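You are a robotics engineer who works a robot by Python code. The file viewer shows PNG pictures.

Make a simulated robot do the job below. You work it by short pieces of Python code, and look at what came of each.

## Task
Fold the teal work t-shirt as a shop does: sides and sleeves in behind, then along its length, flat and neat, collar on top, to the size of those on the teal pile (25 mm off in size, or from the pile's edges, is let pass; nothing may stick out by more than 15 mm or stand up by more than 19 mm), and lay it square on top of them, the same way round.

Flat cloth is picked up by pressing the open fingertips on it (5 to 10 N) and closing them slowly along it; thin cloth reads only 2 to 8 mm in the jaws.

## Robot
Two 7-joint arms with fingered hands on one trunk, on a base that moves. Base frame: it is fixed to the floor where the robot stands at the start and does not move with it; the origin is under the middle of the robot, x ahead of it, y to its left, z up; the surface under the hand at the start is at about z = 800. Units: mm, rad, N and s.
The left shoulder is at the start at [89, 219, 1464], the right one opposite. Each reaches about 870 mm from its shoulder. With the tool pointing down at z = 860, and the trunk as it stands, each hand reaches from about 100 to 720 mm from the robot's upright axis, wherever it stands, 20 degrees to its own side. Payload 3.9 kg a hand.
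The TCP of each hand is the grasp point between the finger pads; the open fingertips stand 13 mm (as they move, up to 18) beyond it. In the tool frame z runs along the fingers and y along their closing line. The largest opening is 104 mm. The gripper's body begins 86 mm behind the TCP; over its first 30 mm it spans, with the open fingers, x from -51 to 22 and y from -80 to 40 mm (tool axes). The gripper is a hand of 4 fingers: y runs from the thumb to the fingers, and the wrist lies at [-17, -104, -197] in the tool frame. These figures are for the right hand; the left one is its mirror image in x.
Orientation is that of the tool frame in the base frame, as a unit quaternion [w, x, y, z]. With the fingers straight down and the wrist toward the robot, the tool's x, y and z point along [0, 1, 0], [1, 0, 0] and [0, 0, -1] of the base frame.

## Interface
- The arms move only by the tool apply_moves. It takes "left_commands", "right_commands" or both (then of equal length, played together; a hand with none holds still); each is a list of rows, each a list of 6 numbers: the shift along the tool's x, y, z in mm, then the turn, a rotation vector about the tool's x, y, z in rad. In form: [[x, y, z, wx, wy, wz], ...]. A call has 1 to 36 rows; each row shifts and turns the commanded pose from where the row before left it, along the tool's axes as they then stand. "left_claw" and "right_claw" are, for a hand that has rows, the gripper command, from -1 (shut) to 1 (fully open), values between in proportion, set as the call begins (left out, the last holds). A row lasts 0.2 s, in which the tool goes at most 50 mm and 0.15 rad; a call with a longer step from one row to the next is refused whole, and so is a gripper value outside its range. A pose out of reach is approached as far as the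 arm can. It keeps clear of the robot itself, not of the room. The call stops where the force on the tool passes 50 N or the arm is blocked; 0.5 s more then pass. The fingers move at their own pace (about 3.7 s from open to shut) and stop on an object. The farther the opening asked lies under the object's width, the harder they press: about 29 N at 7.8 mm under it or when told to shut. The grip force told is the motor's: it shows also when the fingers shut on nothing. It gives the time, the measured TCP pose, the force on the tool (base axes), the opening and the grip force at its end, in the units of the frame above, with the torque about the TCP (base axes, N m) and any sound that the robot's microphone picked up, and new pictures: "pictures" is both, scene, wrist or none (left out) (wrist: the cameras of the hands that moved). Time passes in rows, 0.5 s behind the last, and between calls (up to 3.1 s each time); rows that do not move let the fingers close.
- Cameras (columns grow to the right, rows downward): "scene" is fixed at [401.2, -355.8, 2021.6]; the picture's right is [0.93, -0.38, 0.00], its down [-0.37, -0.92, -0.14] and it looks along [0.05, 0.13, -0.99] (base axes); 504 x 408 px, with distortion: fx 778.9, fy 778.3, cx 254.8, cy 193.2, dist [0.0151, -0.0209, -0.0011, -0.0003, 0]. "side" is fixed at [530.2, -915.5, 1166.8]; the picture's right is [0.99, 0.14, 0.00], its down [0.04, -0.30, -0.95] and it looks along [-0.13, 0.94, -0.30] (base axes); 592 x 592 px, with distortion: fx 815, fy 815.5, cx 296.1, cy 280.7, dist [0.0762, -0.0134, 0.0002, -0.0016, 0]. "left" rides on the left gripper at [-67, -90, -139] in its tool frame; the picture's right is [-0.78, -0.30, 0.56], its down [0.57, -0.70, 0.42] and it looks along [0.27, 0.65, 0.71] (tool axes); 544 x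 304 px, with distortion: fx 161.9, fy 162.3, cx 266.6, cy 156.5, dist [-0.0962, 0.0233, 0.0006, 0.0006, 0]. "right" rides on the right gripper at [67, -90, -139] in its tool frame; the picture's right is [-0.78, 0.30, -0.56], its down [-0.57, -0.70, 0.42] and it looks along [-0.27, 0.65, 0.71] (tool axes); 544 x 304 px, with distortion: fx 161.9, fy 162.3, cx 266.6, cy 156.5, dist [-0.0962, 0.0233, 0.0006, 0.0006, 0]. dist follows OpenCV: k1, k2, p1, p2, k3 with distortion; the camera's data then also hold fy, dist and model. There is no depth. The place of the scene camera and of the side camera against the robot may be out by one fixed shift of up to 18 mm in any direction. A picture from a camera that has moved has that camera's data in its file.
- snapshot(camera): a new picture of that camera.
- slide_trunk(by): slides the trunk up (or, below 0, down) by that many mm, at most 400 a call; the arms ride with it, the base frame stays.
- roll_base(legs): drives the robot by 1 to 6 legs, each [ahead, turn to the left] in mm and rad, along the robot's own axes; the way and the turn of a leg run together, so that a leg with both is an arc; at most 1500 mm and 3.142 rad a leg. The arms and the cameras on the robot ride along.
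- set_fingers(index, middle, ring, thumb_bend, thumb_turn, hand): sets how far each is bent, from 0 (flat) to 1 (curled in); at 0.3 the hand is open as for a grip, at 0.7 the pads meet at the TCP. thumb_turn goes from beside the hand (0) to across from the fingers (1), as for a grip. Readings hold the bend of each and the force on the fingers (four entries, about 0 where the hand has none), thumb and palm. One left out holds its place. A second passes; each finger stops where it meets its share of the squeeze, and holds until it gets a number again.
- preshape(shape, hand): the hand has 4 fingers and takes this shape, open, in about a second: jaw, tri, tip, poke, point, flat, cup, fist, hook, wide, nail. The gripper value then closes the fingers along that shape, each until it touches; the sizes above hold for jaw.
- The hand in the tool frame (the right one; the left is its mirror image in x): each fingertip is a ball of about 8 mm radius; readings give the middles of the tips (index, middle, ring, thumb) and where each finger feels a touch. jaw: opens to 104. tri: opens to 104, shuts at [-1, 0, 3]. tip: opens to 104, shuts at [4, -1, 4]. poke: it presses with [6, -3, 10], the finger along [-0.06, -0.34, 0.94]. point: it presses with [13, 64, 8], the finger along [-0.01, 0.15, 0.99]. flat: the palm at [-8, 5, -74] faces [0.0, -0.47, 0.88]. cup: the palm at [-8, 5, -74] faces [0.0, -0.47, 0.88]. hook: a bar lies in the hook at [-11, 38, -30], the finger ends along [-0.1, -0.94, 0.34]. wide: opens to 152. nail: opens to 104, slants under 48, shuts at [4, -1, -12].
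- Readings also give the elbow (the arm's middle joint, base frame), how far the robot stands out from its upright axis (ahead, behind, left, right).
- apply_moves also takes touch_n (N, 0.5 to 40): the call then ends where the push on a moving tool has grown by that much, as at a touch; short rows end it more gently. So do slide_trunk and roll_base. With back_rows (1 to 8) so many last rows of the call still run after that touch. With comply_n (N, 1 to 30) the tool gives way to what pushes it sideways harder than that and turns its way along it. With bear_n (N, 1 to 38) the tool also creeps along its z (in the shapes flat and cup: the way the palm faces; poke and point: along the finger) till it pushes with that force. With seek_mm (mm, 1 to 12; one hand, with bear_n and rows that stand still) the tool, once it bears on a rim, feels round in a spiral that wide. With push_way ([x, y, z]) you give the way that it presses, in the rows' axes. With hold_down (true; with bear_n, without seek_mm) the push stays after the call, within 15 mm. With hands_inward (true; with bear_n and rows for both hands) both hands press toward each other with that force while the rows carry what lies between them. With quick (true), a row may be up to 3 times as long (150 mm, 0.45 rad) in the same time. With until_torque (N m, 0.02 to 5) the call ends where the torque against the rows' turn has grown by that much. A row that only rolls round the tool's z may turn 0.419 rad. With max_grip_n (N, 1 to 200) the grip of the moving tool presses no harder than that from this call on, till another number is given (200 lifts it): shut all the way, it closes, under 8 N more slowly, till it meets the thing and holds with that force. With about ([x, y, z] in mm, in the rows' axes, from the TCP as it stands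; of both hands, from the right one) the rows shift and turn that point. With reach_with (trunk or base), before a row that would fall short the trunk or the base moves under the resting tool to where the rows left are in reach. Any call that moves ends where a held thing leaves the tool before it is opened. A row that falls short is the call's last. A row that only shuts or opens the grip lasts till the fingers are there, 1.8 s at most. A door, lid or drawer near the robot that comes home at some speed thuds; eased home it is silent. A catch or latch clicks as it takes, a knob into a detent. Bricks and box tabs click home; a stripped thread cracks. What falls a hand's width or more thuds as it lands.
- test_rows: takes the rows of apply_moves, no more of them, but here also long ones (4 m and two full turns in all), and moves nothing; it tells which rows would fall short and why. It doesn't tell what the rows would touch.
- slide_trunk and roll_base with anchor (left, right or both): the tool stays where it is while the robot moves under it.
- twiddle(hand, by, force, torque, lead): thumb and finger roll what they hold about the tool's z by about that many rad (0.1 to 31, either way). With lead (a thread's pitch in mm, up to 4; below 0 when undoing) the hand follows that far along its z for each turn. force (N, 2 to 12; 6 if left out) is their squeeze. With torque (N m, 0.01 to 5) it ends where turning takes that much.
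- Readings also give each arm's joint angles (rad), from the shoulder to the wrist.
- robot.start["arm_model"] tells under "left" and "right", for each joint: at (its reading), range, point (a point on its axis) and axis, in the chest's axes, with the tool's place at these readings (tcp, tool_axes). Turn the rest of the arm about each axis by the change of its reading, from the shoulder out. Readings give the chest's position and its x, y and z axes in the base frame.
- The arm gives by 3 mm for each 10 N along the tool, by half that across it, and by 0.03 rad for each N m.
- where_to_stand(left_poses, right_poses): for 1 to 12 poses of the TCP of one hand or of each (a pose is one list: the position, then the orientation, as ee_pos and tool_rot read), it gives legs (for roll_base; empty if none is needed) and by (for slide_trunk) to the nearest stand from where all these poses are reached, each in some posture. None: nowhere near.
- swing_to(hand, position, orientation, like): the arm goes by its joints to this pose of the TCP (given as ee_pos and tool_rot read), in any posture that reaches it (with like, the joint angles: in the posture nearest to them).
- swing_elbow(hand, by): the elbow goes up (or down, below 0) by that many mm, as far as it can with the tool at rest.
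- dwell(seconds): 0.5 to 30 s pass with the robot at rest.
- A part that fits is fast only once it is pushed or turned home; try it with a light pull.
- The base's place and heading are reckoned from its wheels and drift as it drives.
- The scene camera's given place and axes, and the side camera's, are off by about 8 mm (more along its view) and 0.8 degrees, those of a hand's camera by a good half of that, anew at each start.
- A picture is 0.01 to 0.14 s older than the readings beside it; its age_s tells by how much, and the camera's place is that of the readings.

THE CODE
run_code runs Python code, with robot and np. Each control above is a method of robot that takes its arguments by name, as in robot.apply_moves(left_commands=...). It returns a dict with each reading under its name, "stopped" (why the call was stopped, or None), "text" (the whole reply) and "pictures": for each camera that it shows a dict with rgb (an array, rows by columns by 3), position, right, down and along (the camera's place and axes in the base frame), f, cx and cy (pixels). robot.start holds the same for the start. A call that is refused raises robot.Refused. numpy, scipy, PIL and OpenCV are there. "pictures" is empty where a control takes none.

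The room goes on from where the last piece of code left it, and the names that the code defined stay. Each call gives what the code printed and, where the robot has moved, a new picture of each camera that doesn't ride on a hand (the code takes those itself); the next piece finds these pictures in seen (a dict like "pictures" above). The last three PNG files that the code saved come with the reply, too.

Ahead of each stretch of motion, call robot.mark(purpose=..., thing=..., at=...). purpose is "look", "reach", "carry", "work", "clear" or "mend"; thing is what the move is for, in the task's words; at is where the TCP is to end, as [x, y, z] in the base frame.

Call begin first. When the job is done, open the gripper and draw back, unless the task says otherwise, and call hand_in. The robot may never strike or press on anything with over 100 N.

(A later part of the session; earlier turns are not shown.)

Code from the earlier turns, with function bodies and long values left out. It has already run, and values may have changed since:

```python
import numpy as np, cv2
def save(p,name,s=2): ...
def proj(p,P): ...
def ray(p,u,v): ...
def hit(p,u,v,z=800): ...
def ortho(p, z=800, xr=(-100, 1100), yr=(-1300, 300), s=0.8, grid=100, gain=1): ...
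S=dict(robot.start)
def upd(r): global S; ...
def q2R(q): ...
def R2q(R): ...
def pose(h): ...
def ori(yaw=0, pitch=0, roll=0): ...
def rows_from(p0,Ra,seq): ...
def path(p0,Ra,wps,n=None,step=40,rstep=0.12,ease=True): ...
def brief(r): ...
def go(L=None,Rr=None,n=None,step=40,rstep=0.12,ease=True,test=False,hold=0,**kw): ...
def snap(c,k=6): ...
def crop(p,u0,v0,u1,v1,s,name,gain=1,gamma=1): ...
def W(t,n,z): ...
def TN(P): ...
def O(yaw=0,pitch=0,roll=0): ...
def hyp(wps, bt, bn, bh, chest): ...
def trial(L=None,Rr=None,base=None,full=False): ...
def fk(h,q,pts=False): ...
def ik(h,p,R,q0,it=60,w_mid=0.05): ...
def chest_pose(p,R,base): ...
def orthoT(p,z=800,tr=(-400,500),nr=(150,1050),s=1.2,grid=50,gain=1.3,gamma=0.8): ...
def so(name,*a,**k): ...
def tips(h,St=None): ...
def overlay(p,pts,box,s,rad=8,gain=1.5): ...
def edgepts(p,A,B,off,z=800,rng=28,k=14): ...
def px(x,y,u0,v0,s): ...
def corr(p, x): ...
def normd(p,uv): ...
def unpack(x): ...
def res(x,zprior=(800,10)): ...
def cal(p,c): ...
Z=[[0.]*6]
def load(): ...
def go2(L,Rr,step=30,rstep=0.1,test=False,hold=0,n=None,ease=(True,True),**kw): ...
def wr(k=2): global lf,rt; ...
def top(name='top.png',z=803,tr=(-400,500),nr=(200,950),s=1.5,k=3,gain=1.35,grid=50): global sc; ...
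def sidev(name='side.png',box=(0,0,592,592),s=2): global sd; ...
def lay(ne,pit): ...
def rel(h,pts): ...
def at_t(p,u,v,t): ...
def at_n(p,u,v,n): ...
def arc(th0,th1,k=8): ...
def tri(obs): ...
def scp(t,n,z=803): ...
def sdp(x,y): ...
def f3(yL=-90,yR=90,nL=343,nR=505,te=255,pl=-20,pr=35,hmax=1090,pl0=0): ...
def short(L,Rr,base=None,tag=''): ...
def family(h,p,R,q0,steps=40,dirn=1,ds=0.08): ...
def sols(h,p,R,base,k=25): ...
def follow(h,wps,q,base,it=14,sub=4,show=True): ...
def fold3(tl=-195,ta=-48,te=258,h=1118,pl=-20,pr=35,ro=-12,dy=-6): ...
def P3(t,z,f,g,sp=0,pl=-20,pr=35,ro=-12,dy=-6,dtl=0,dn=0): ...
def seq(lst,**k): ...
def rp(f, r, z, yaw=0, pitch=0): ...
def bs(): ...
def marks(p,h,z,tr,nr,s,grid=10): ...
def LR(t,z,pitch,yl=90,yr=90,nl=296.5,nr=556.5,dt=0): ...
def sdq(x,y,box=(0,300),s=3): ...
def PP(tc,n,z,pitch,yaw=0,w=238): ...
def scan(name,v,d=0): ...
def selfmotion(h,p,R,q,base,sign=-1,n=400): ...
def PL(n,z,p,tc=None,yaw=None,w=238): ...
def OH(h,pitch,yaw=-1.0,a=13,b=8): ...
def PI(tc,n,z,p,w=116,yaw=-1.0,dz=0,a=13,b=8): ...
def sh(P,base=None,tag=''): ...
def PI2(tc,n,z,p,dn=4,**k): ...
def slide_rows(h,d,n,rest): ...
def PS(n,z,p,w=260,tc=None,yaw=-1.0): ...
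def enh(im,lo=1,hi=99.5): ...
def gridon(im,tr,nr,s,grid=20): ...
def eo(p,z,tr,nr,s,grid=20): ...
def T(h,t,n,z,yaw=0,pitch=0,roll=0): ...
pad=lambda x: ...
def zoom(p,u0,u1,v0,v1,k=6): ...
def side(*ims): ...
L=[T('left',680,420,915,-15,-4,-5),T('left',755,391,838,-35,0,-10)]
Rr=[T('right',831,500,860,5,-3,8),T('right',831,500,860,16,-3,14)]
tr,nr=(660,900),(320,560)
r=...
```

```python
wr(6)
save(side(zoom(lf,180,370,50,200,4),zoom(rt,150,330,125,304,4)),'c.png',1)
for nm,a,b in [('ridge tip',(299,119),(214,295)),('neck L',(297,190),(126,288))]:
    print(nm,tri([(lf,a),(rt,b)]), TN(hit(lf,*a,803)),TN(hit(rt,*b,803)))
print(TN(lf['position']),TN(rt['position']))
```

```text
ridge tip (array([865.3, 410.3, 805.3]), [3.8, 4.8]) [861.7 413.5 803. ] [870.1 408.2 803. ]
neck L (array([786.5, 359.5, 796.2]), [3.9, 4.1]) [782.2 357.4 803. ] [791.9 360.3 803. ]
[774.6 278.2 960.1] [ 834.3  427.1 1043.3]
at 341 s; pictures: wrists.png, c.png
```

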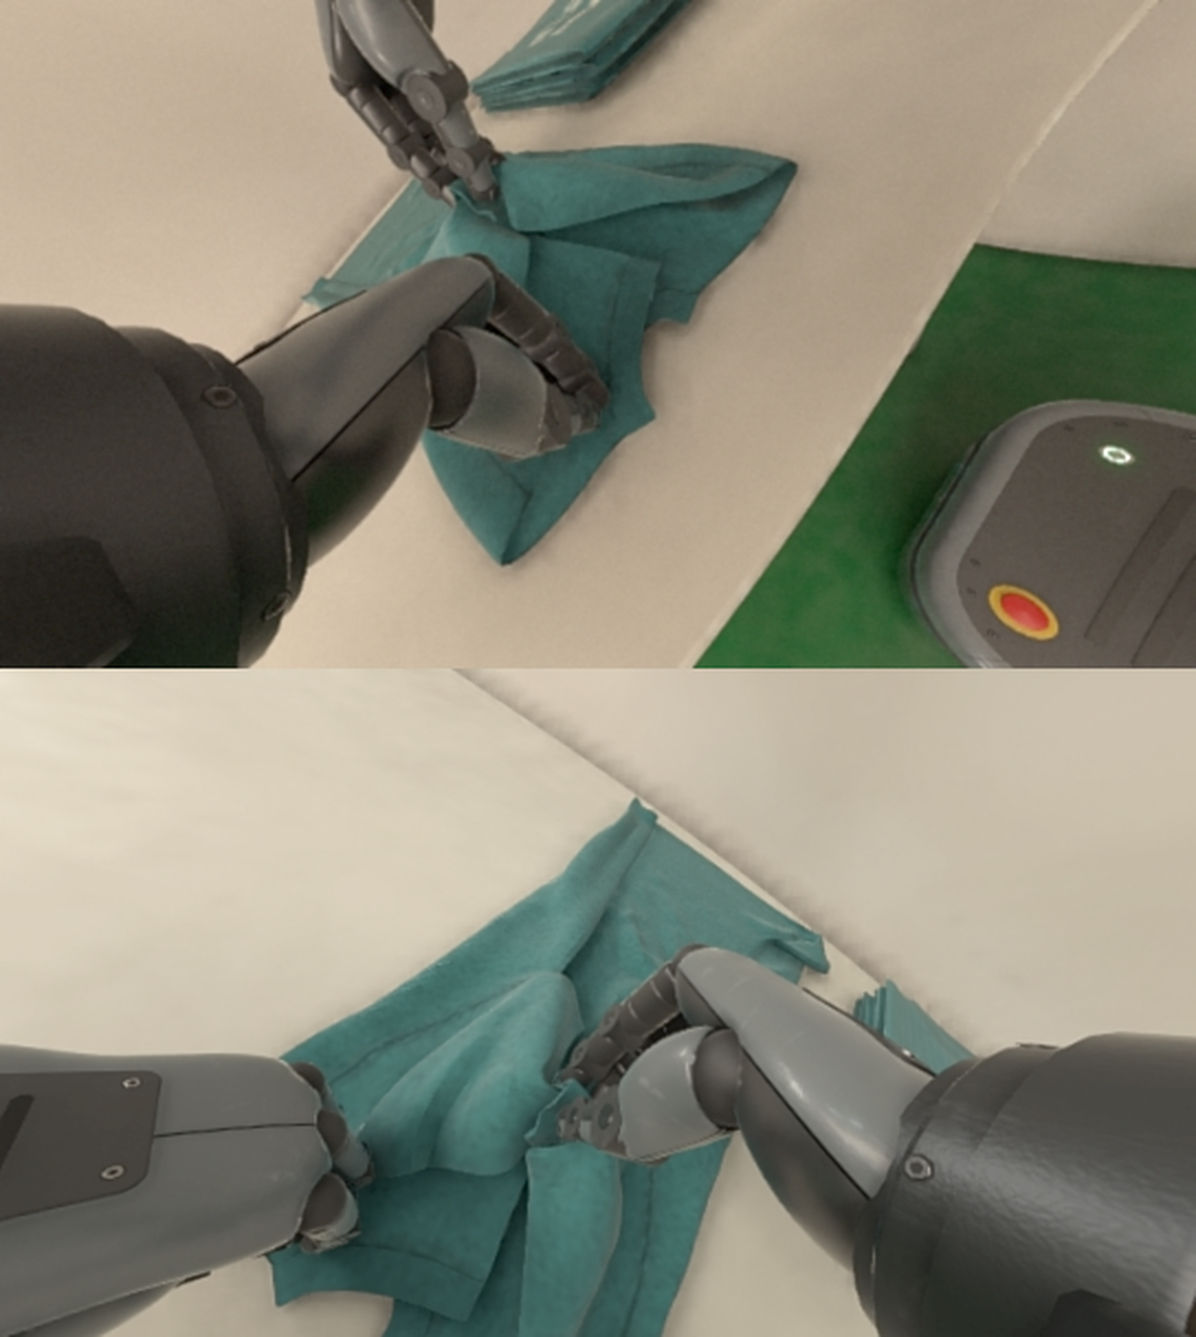

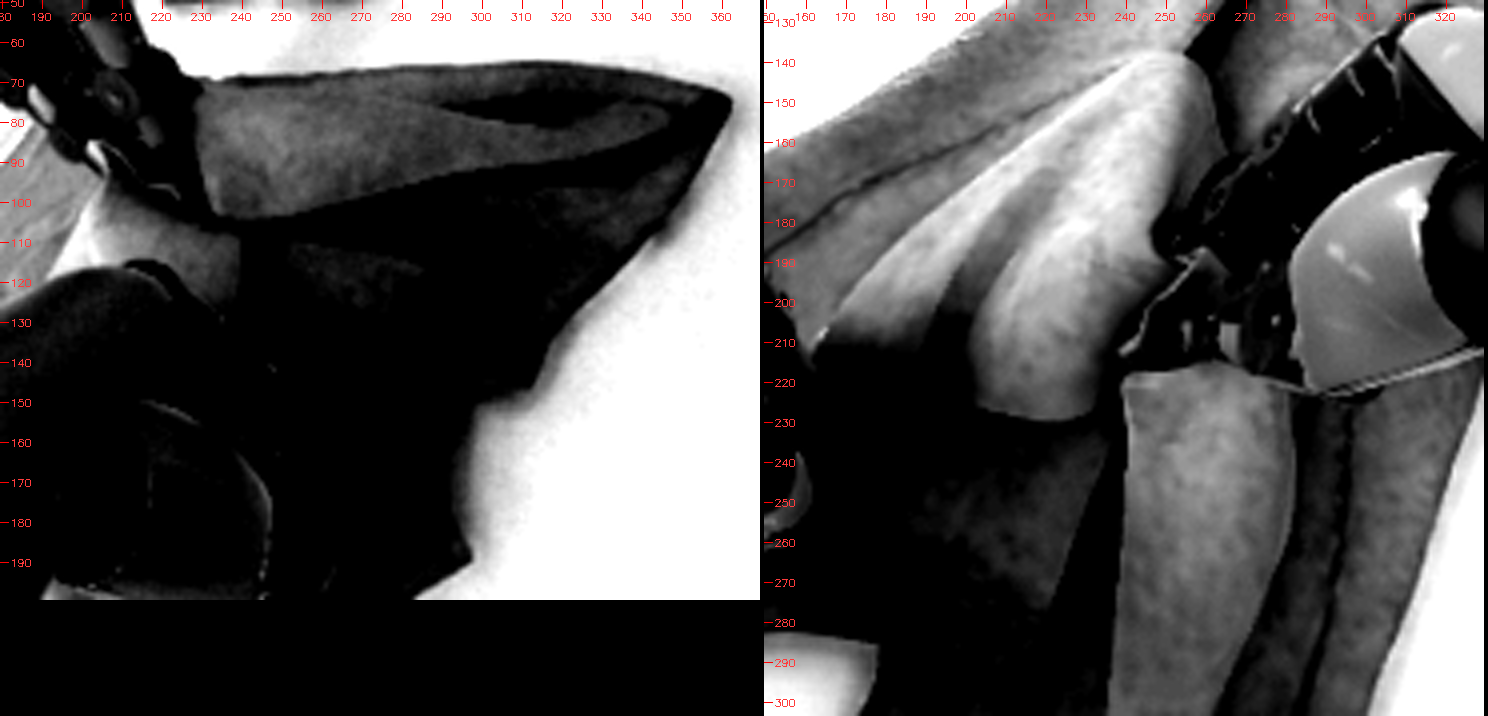

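```python
L=[T('left',760,383,835,-27,4,-6),T('left',742,385,865,-26,28,-16),T('left',738,402,880,-25,50,-25)]
Rr=[T('right',840,511,886,16,-3,14),T('right',835,510,902,16,-3,16),T('right',832,510,912,16,-3,18)]
robot.mark(purpose='mend',thing="teal work t-shirt: reach for the left sleeve's raised edge",at=list(map(float,W(780,465,885))))
r=go2(L,Rr,step=25,rstep=0.1,test=True)
if 'every row' in r['text']:
    r=upd(robot.apply_moves(left_commands=slide_rows('left',W(-1,0,12),2,0),right_commands=Z*2,right_claw=-1,max_grip_n=200));print(r['stopped'])
    r=go2(L,Rr,step=25,rstep=0.1,left_claw=-0.2)
print(S['right_gripper_force'])
wr(4)
```

```text
12 every row is in reach
None
rows 12 stopped None t 346.1
left TN [737.6 402.  879.1] F [ 1.   0.4 -0.1] M [  58.9 -141.    80.8] cop y None cop x None tips z [900.3 892.1 885.9 857.1] w 41.2 [0.0, 0.0, 0.1, 0.0, 0.0, 0.0]
right TN [832.7 510.4 911.7] F [0.3 1.3 1. ] M [ 92.2 -54.3  32.6] cop y None cop x None tips z [909.4 902.8 903.  908.1] w 0.0 [0.0, 0.0, 0.0, 0.0, 0.1, 0.0]
28.8
at 346 s; pictures: scene, side, wrists.png
```

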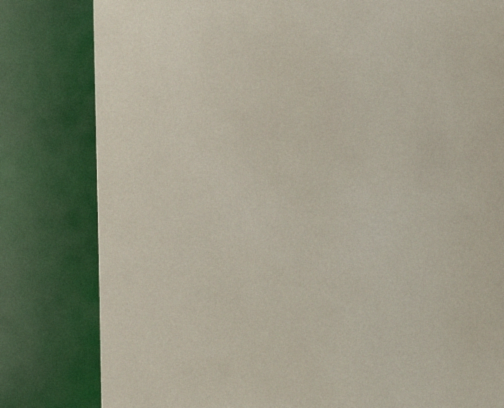

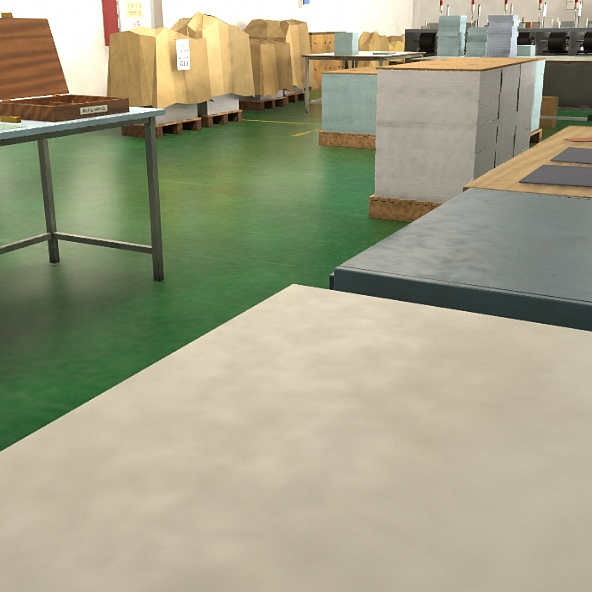

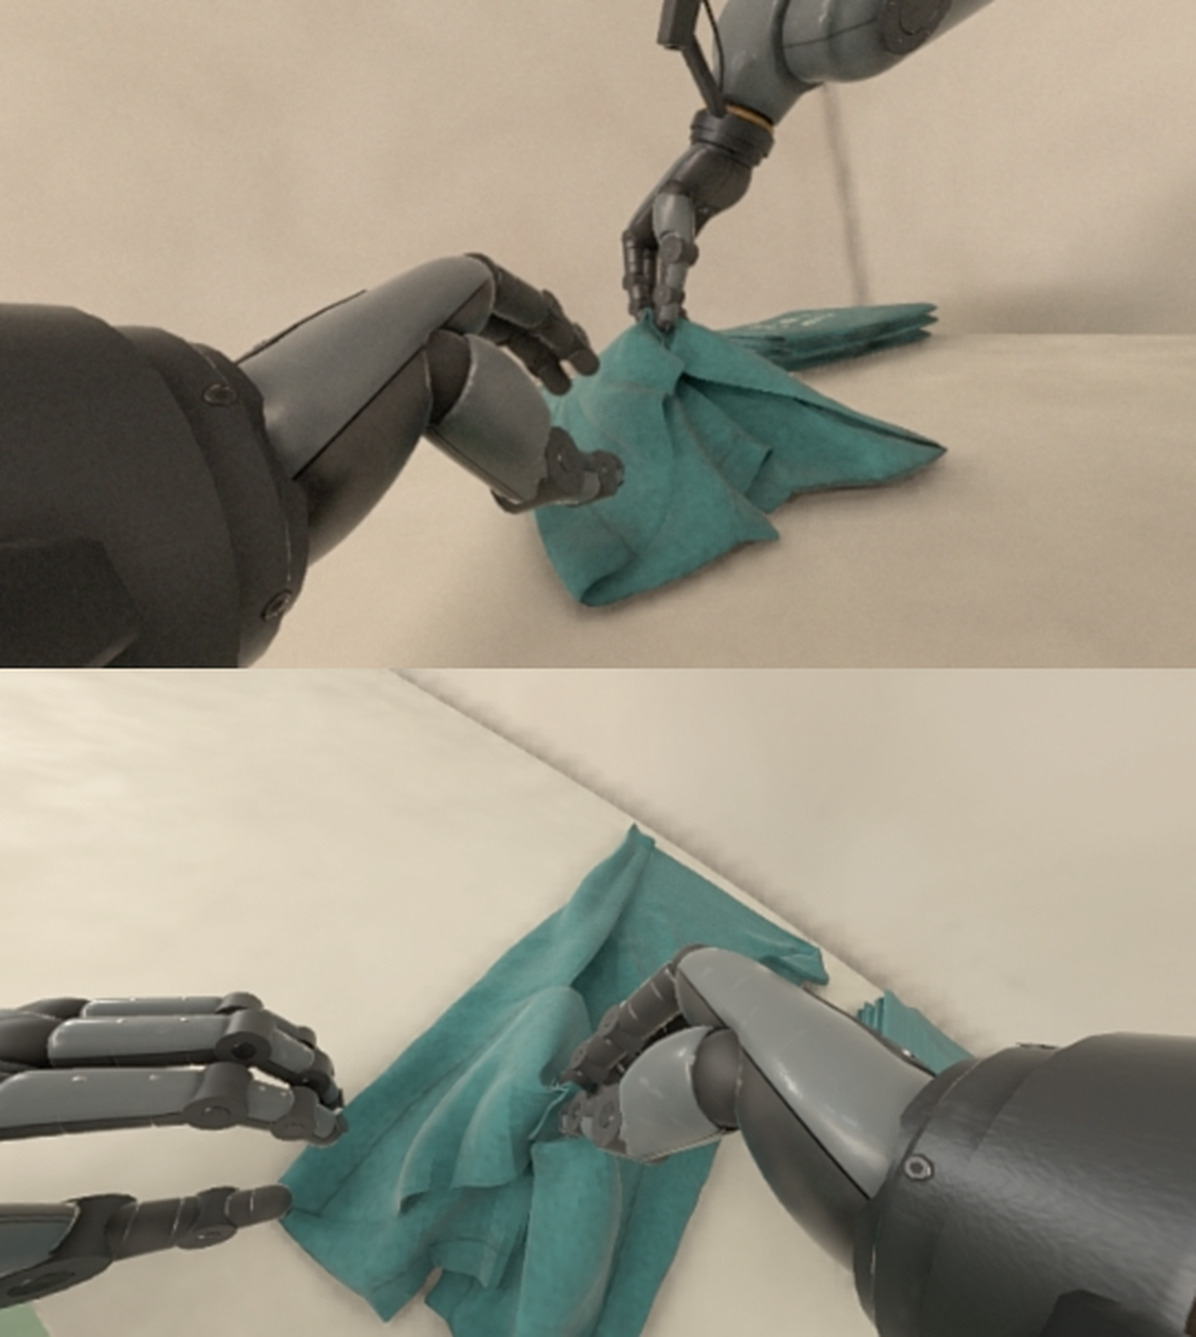

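```python
wr(8)
def zoomc(p,u0,u1,v0,v1,k=6,g=1.0):
    x=p['rgb'][v0:v1,u0:u1].astype(float);gg=x[...,1];m=(x[...,0]<gg-20)
    a,b=np.percentile(gg[m],[0.3,99.7]);x=np.clip((x-a*0.7)/(b-a*0.7),0,1)**g*255
    im=cv2.resize(x.astype(np.uint8),None,fx=k,fy=k,interpolation=cv2.INTER_CUBIC)
    for u in range((u0+9)//10*10,u1,10):
        x=int((u-u0+0.5)*k);cv2.line(im,(x,0),(x,8),(255,0,0),1);cv2.putText(im,str(u),(x-12,20),0,0.35,(255,60,60),1)
    for v in range((v0+9)//10*10,v1,10):
        y=int((v-v0+0.5)*k);cv2.line(im,(0,y),(8,y),(255,0,0),1);cv2.putText(im,str(v),(10,y+4),0,0.35,(255,60,60),1)
    return im
save(side(zoomc(lf,235,365,130,280,5),zoomc(rt,120,280,135,304,5)),'c.png',1)
```

```text
at 346 s; pictures: wrists.png, c.png
```

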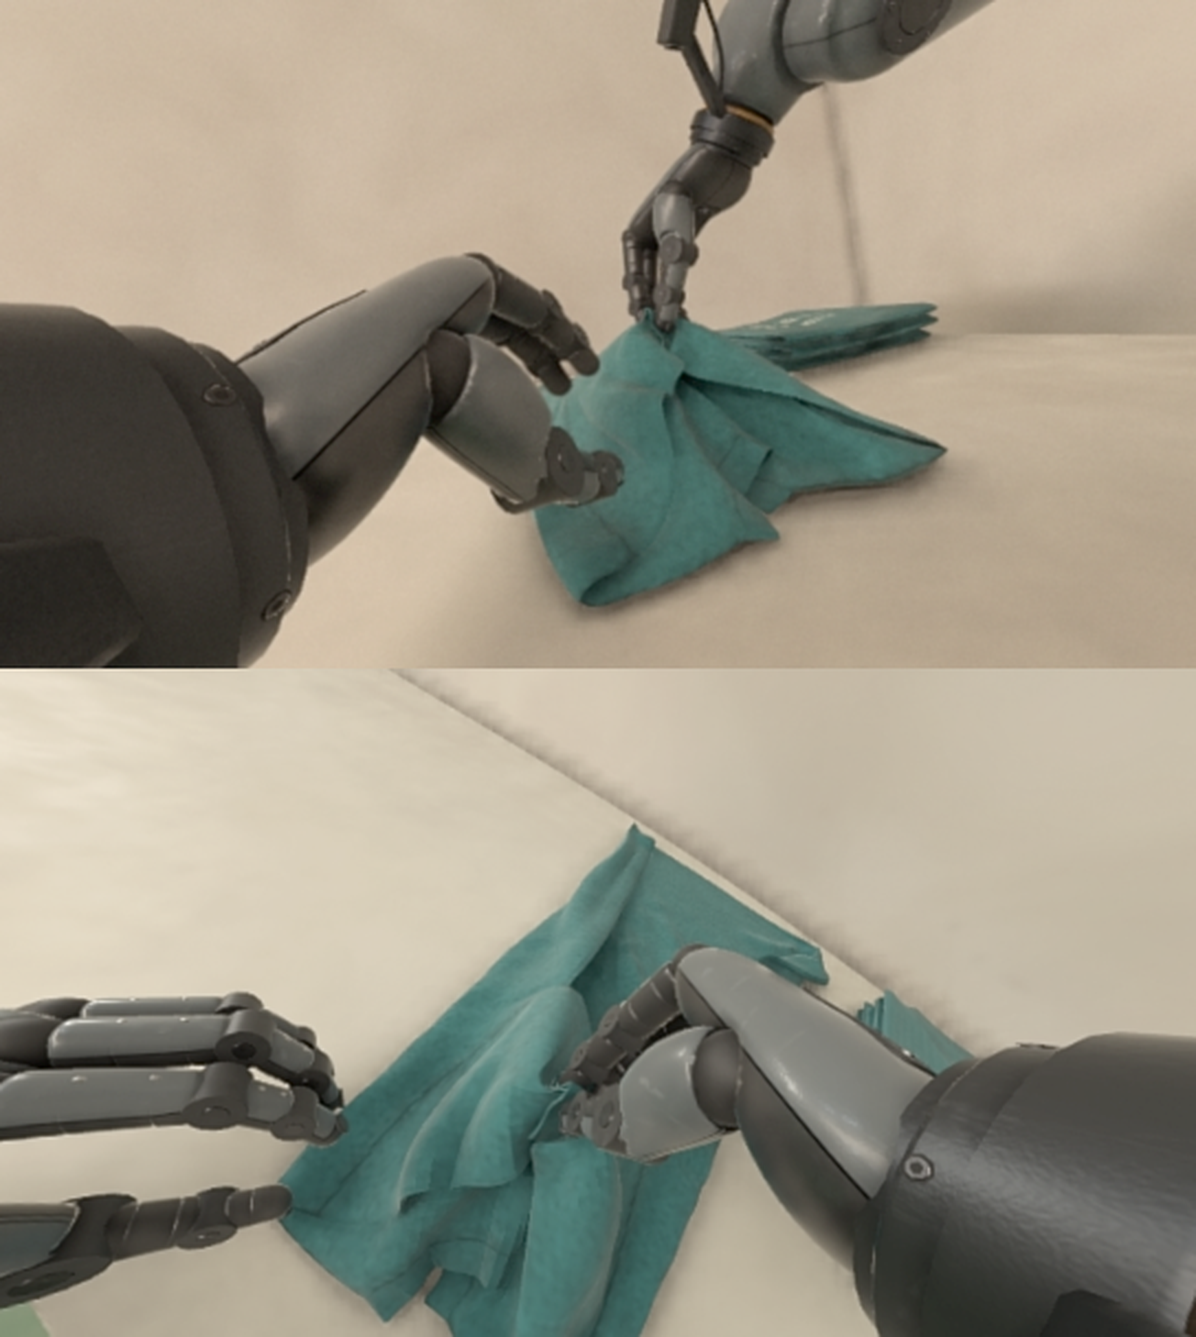

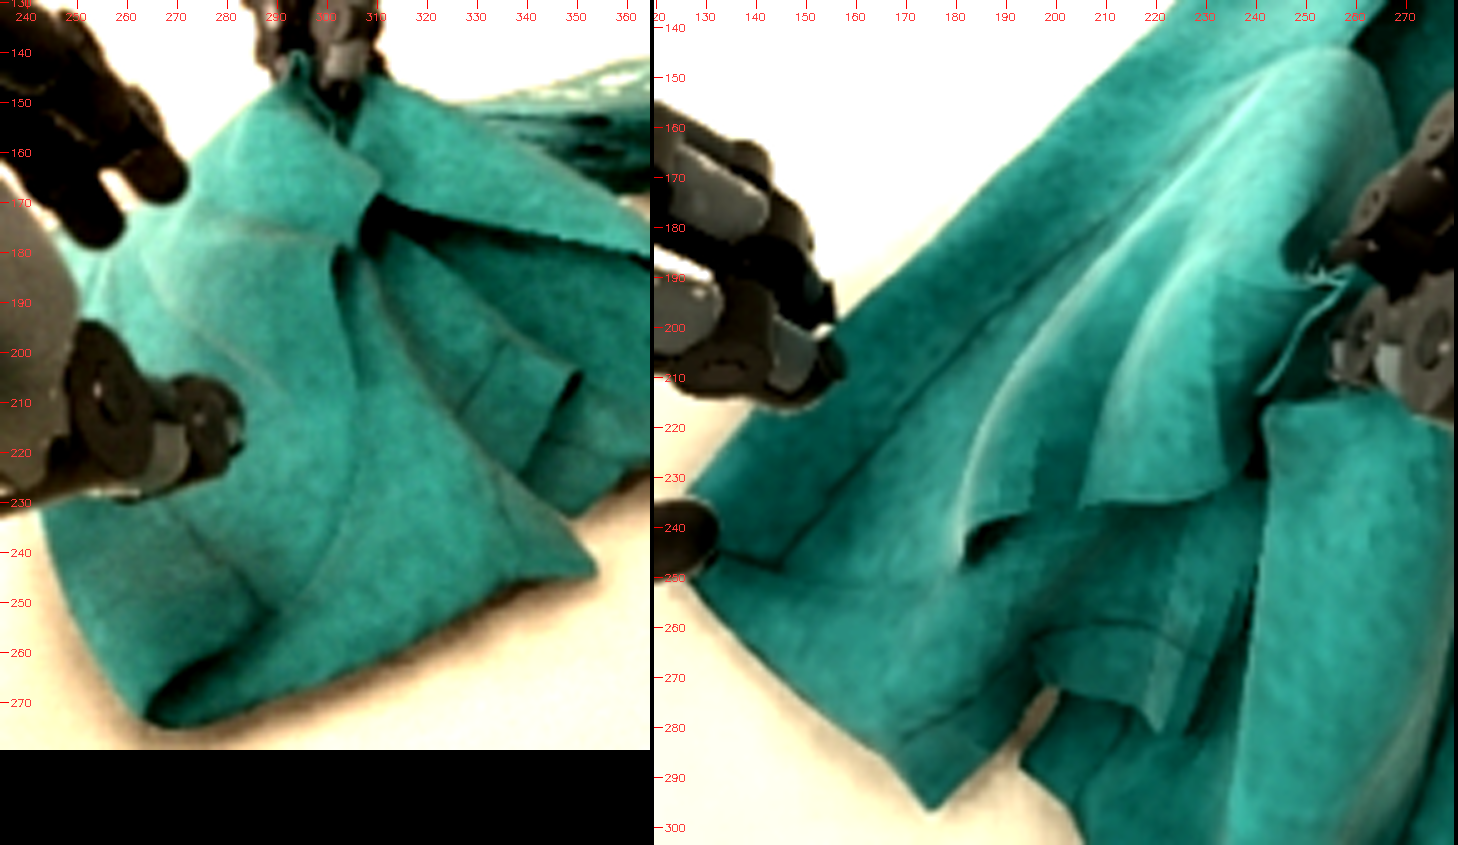

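```python
for nm,a,b in [('neck L',(353.5,244),(175,297)),('seam',(289,251),(145,248)),('neck R',(350,233),(207,305)),('ridge',(350,204),(221,281))]:
    print(nm,tri([(lf,a),(rt,b)]), TN(hit(lf,*a,803)),TN(hit(rt,*b,803)))
def dense(P,k=12): 
    P=np.array(P,float);return np.vstack([np.linspace(P[i],P[i+1],k,endpoint=False) for i in range(len(P)-1)]+[P[-1:]])
rt_=dict(rt);rt_['position']=np.array(rt['position'])-W(7,0,0)
eR=dense([(145,248),(160,252),(175,251),(181,247),(182,240),(193,237),(205,235),(220,235),(233,233),(238,226),(241,215),(250,198),(257,191)])
for a in [(289,251),(300,243),(305,222),(305,205),(301,185),(303,178),(306,177),(307,170),(311,166),(300,153),(294,146)]:
    c=[(tri([(lf,a),(rt_,b)]),b) for b in eR];c.sort(key=lambda x:sum(x[0][1]));print(a,c[0][0],c[0][1])
print('right tips',[TN(x) for x in tips('right')])
```

```text
neck L (array([820.3, 374.3, 797.5]), [2.2, 2.2]) [813.7 369.2 803. ] [822.5 374.1 803. ]
seam (array([748.4, 387.4, 806.9]), [2.0, 1.7]) [747.6 394.  803. ] [749.3 386.1 803. ]
neck R (array([848.1, 396.7, 791.9]), [11.8, 12.9]) [823.7 387.1 803. ] [860.  390.7 803. ]
ridge (array([854.6, 421. , 819.5]), [0.6, 0.7]) [875.4 450.5 803. ] [856.5 420.  803. ]
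(289, 251) (array([792.5, 604. , 643.9]), [0.0, 0.0]) [250. 198.]
(300, 243) (array([762.9, 396.5, 806.3]), [0.0, 0.0]) [161.2 251.9]
(305, 222) (array([777.7, 408.6, 822.7]), [0.0, 0.0]) [173.8 251.1]
(305, 205) (array([783.2, 412.8, 842.1]), [0.0, 0.0]) [176.5 250. ]
(301, 185) (array([779.6, 405.1, 870.9]), [0.0, 0.0]) [162.5 251.8]
(303, 178) (array([789.9, 420.5, 874.1]), [0.0, 0.0]) [181.2 245.8]
(306, 177) (array([806.3, 449.3, 866.5]), [0.1, 0.1]) [212.5 235. ]
(307, 170) (array([810.5, 450.9, 875.9]), [0.1, 0.1]) [216.2 235. ]
(311, 166) (array([823.7, 463.7, 877.7]), [0.3, 0.4]) [233. 233.]
(300, 153) (array([793.6, 424.7, 905.8]), [0.0, 0.0]) [181.8 241.2]
(294, 146) (array([779.5, 404.4, 917.4]), [0.0, 0.0]) [146.2 248.3]
right tips [array([823. , 513.7, 909.4]), array([839.8, 516. , 902.8]), array([859.9, 518. , 903. ]), array([835.5, 500.1, 908.1])]
at 346 s; pictures: none, as the robot has not moved
```

```python
def tipsat(h,P):
    return [TN(P[0]+P[1].apply(x)).round() for x in np.array(S[h+'_fingertips'])]
Pf=T('left',804,468,879,-8,56,-30);Pm=T('left',797,415,886,-9,56,-30)
print(tipsat('left',Pf),tipsat('left',Pm))
Rh=pose('right')
r=go2([Pm,Pf],[Rh,Rh],step=25,test=True)
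if 'every row' in r['text']:
    r=go(L=[Pm],step=20,rstep=0.08)
wr(4)
def dots(p,im,u0,v0,k,pts,col):
    for X in pts:
        u,v=proj(p,X);cv2.circle(im,(int((u-u0+0.5)*k),int((v-v0+0.5)*k)),6,col,2)
    return im
tp=[Pf[0]+Pf[1].apply(x) for x in np.array(S['left_fingertips'])]
rt_=dict(rt);rt_['position']=np.array(rt['position'])-W(7,0,0)
a=zoomc(lf,210,360,110,270,4);b=zoomc(rt,140,300,145,304,4)
dots(lf,a,210,110,4,tp[:3],(0,0,255));dots(lf,a,210,110,4,tp[3:],(255,0,0));dots(rt_,b,140,145,4,tp[:3],(0,0,255));dots(rt_,b,140,145,4,tp[3:],(255,0,0))
save(side(a,b),'c.png',1)
```

```text
[array([804., 487., 902.]), array([787., 490., 892.]), array([767., 490., 884.]), array([815., 451., 857.])] [array([798., 434., 909.]), array([780., 437., 899.]), array([760., 437., 891.]), array([808., 398., 864.])]
8 every row is in reach
stopped: None
left pos [ 125.5 -890.   887.4] F [0.8, 0.5, -0.2] w 41.2 gf 0.1
right pos [ 203.1 -955.8  911.8] F [1.1, 0.5, -1.1] w 0.0 gf 28.9
base [-394.9, -916.7, -0.372] chest [-396.1, -917.7, 1246.4] t 348.0
at 348 s; pictures: scene, side, wrists.png, c.png
```

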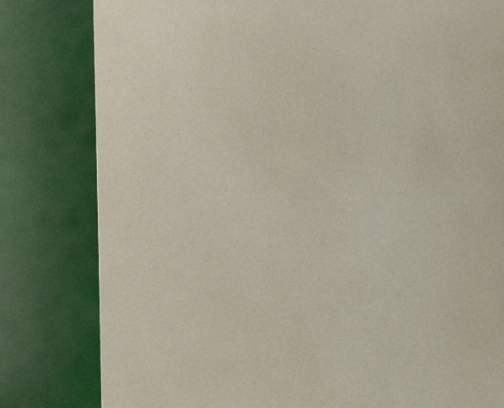

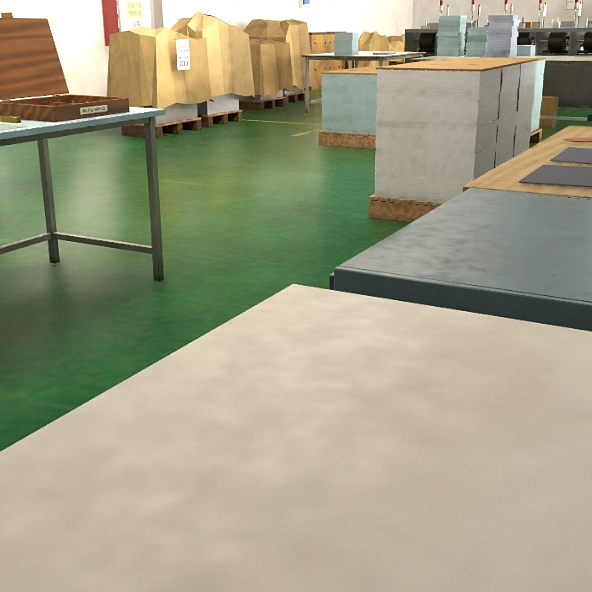

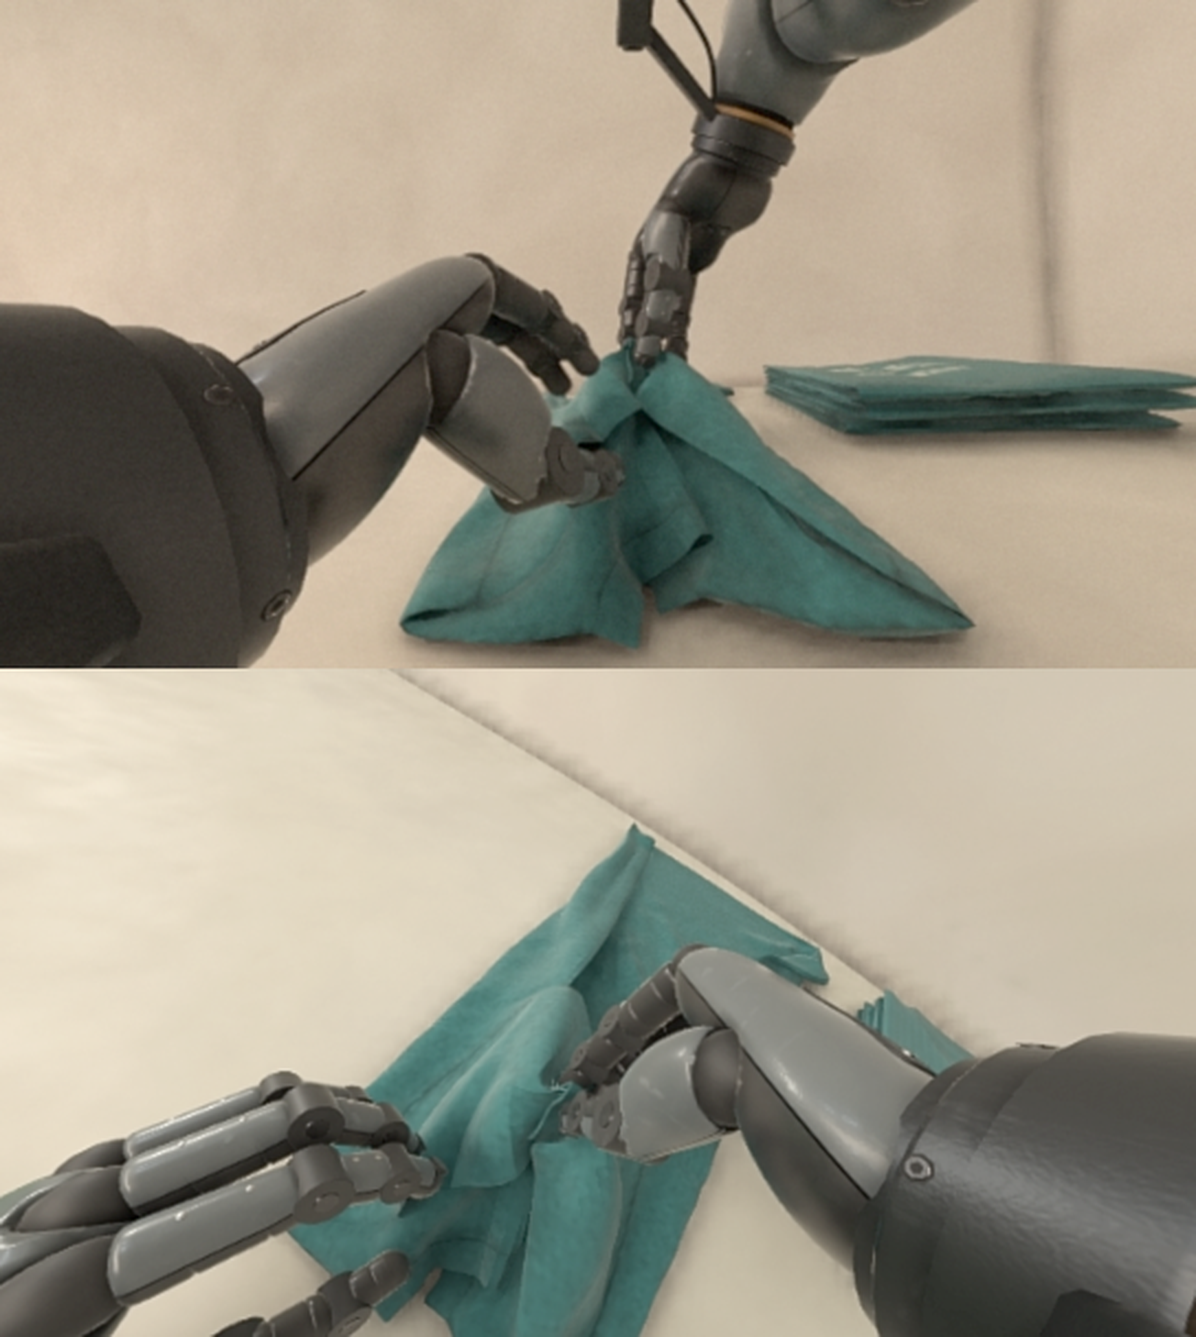

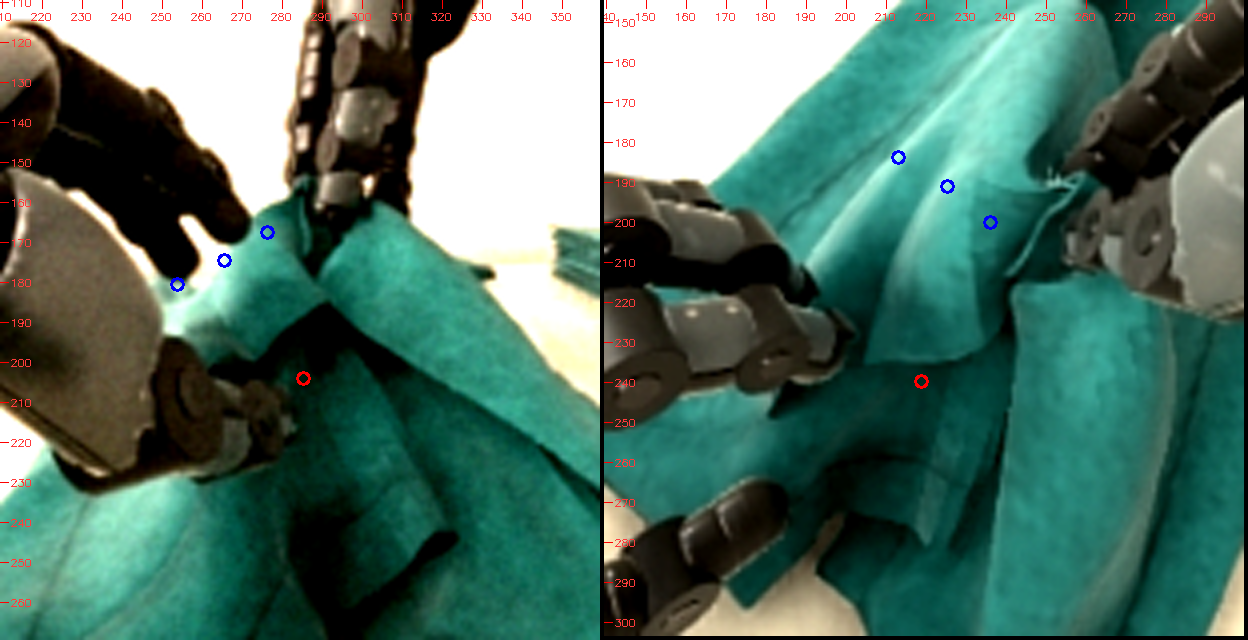

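```python
Pf=T('left',803,474,878,-8,58,-30)
r=go(L=[Pf],step=15,test=True)
if 'every row' in r['text']:
    r=go(L=[Pf],step=15)
    wr(2);a=zoomc(lf,210,360,110,270,4);b=zoomc(rt,140,300,145,304,4);save(side(a,b),'pre.png',1)
    r=upd(robot.apply_moves(left_commands=Z*8,left_claw=-1));print(r['stopped']);load()
wr(3);a=zoomc(lf,210,360,110,270,4);b=zoomc(rt,140,300,145,304,4);save(side(a,b),'c.png',1)
```

```text
6 every row is in reach
left fingertips at the last pose, as now bent (base frame): [[196.0, -921.0, 901.0], [204.0, -905.0, 891.0], [210.0, -887.0, 883.0], [159.0, -920.0, 855.0]]
stopped: None
left pos [ 178.1 -914.6  877.3] F [0.2, 0.9, 0.2] w 41.0 gf 0.2
right pos [ 203.6 -955.4  911.6] F [1.6, 0.4, -0.9] w 0.0 gf 28.7
base [-394.9, -916.7, -0.372] chest [-396.1, -917.3, 1246.7] t 349.7
None
left TN [803.  473.6 877.5] F [0.6 1.4 0.4] M [  39.8 -119.9   70.3] cop y None cop x None tips z [882.6 872.  863.6 870.4] w 0.0 [0.0, 0.0, 0.0, 0.0, 0.0, 0.0]
right TN [832.5 510.6 911.3] F [0.3 0.7 1.7] M [ 58.3 -92.4  34.1] cop y 33.4 cop x 52.9 tips z [909.  902.4 902.6 907.7] w 0.0 [0.1, 0.1, 0.1, 0.1, 0.1, 0.0]
at 354 s; pictures: scene, side, pre.png, wrists.png, c.png
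```

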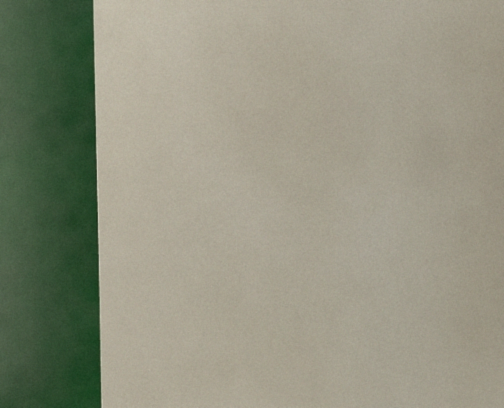

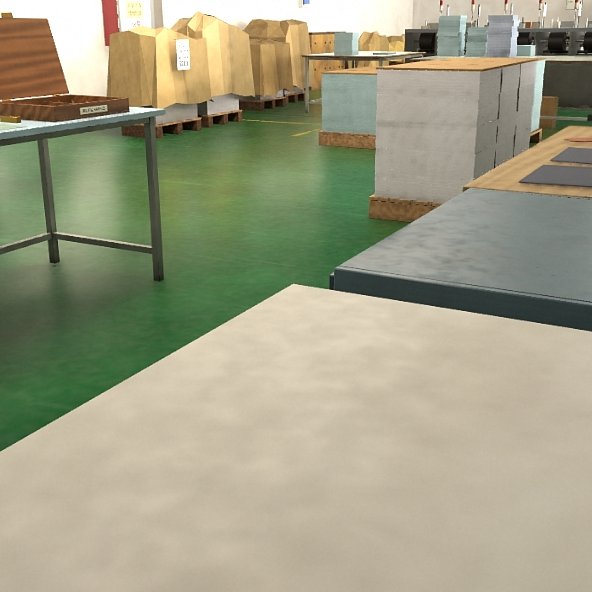

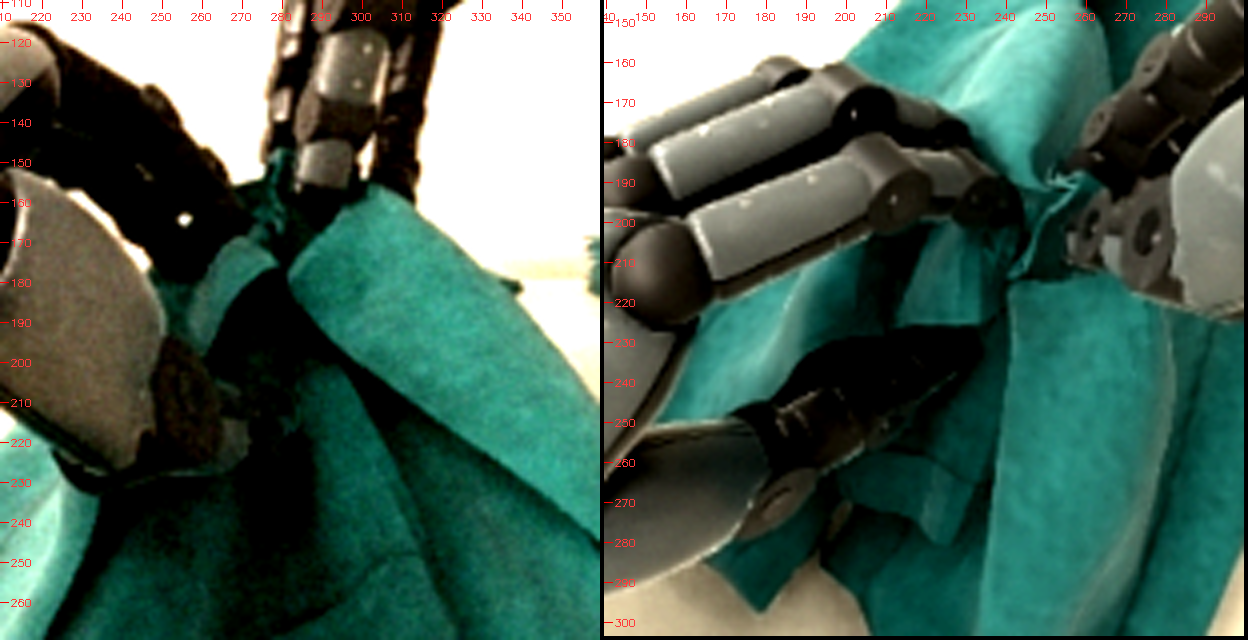

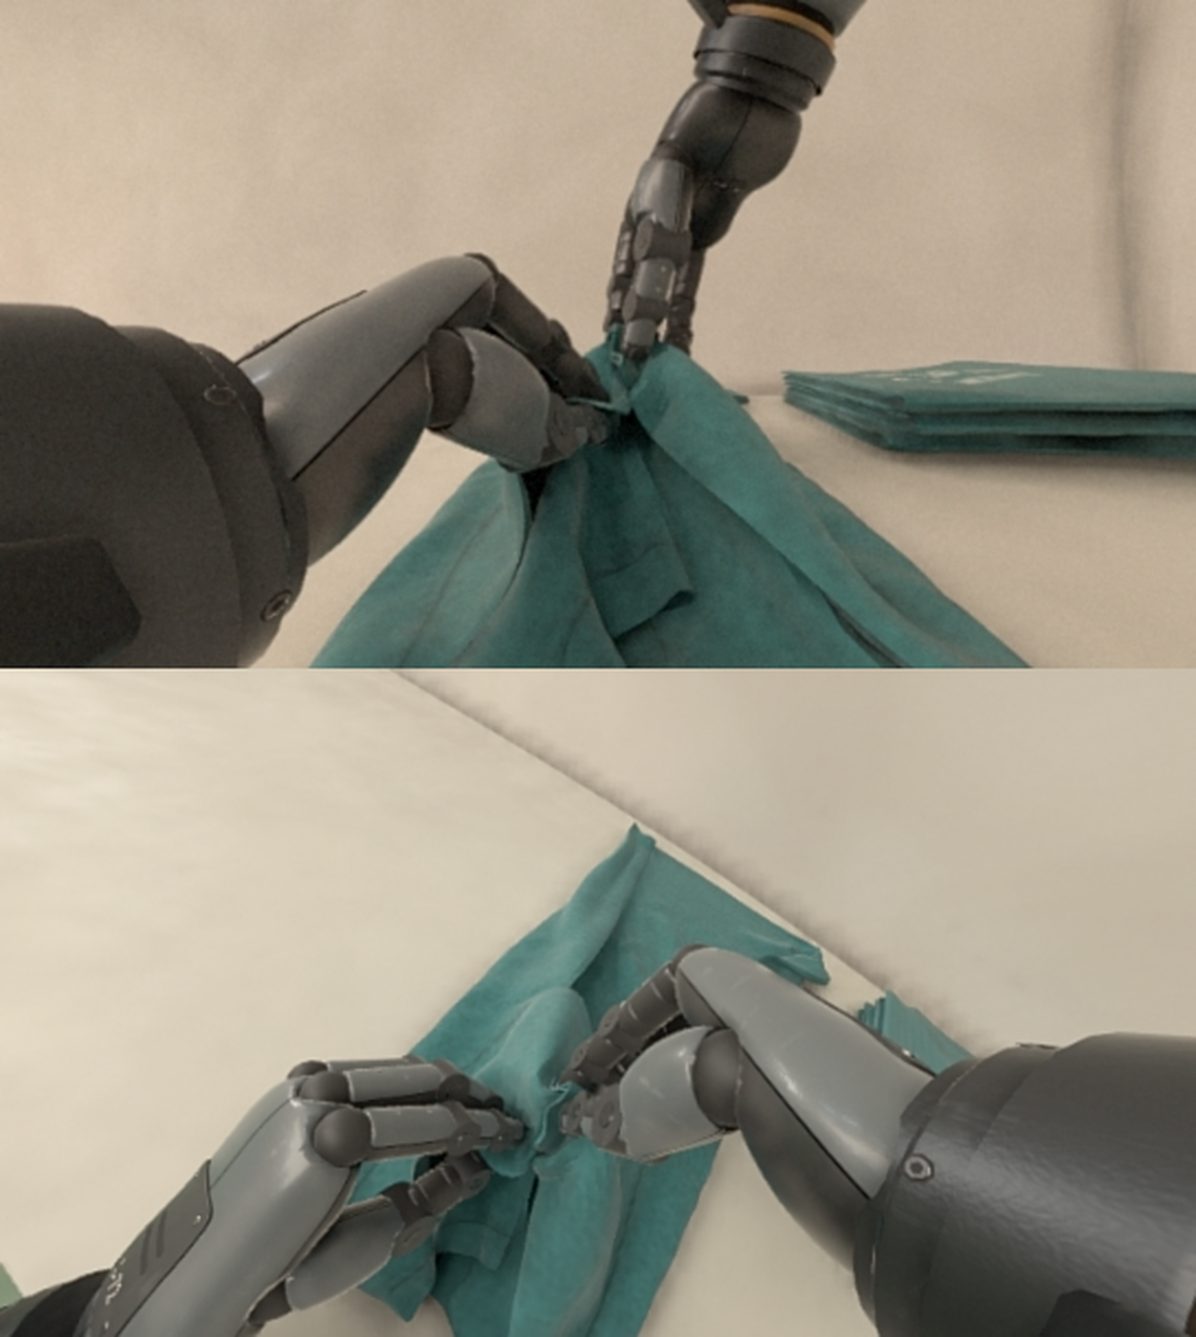

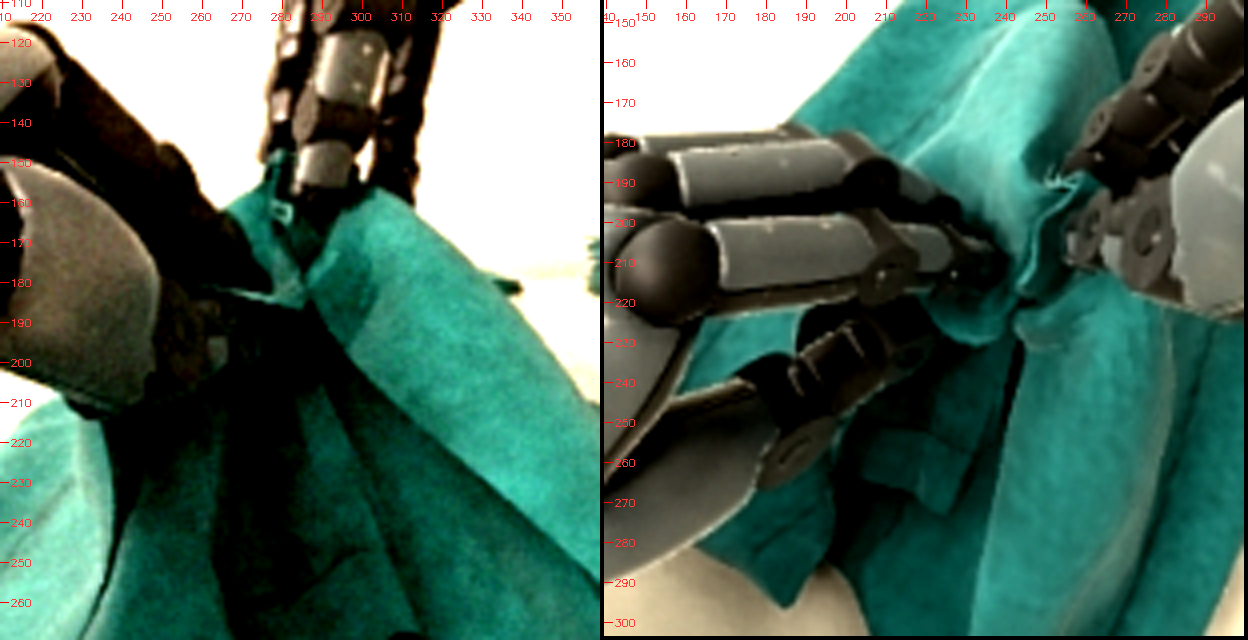

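```python
robot.mark(purpose='mend',thing="teal work t-shirt: part the two cuffs",at=list(map(float,W(878,520,935))))
r=upd(robot.apply_moves(right_commands=Z*2+slide_rows('right',W(45,10,22),8,0),max_grip_n=1.5,right_claw=-1));print(r['stopped']);load();print(S['right_gripper_force'],S['left_gripper_force'])
wr(3)
```

```text
None
left TN [803.1 473.4 877.4] F [0.7 0.7 0.4] M [  46.4 -104.6   65.7] cop y None cop x None tips z [882.5 871.9 863.5 870.3] w 0.0 [0.1, 0.0, 0.1, 0.0, 0.1, 0.1]
right TN [877.6 520.2 933.7] F [0.7 0.6 0.6] M [ 72.  -73.3  27.2] cop y None cop x None tips z [931.4 924.8 925.  929.8] w 0.0 [0.0, 0.1, 0.0, 0.1, 0.0, 0.0]
1.8 28.9
at 357 s; pictures: scene, side, wrists.png
```

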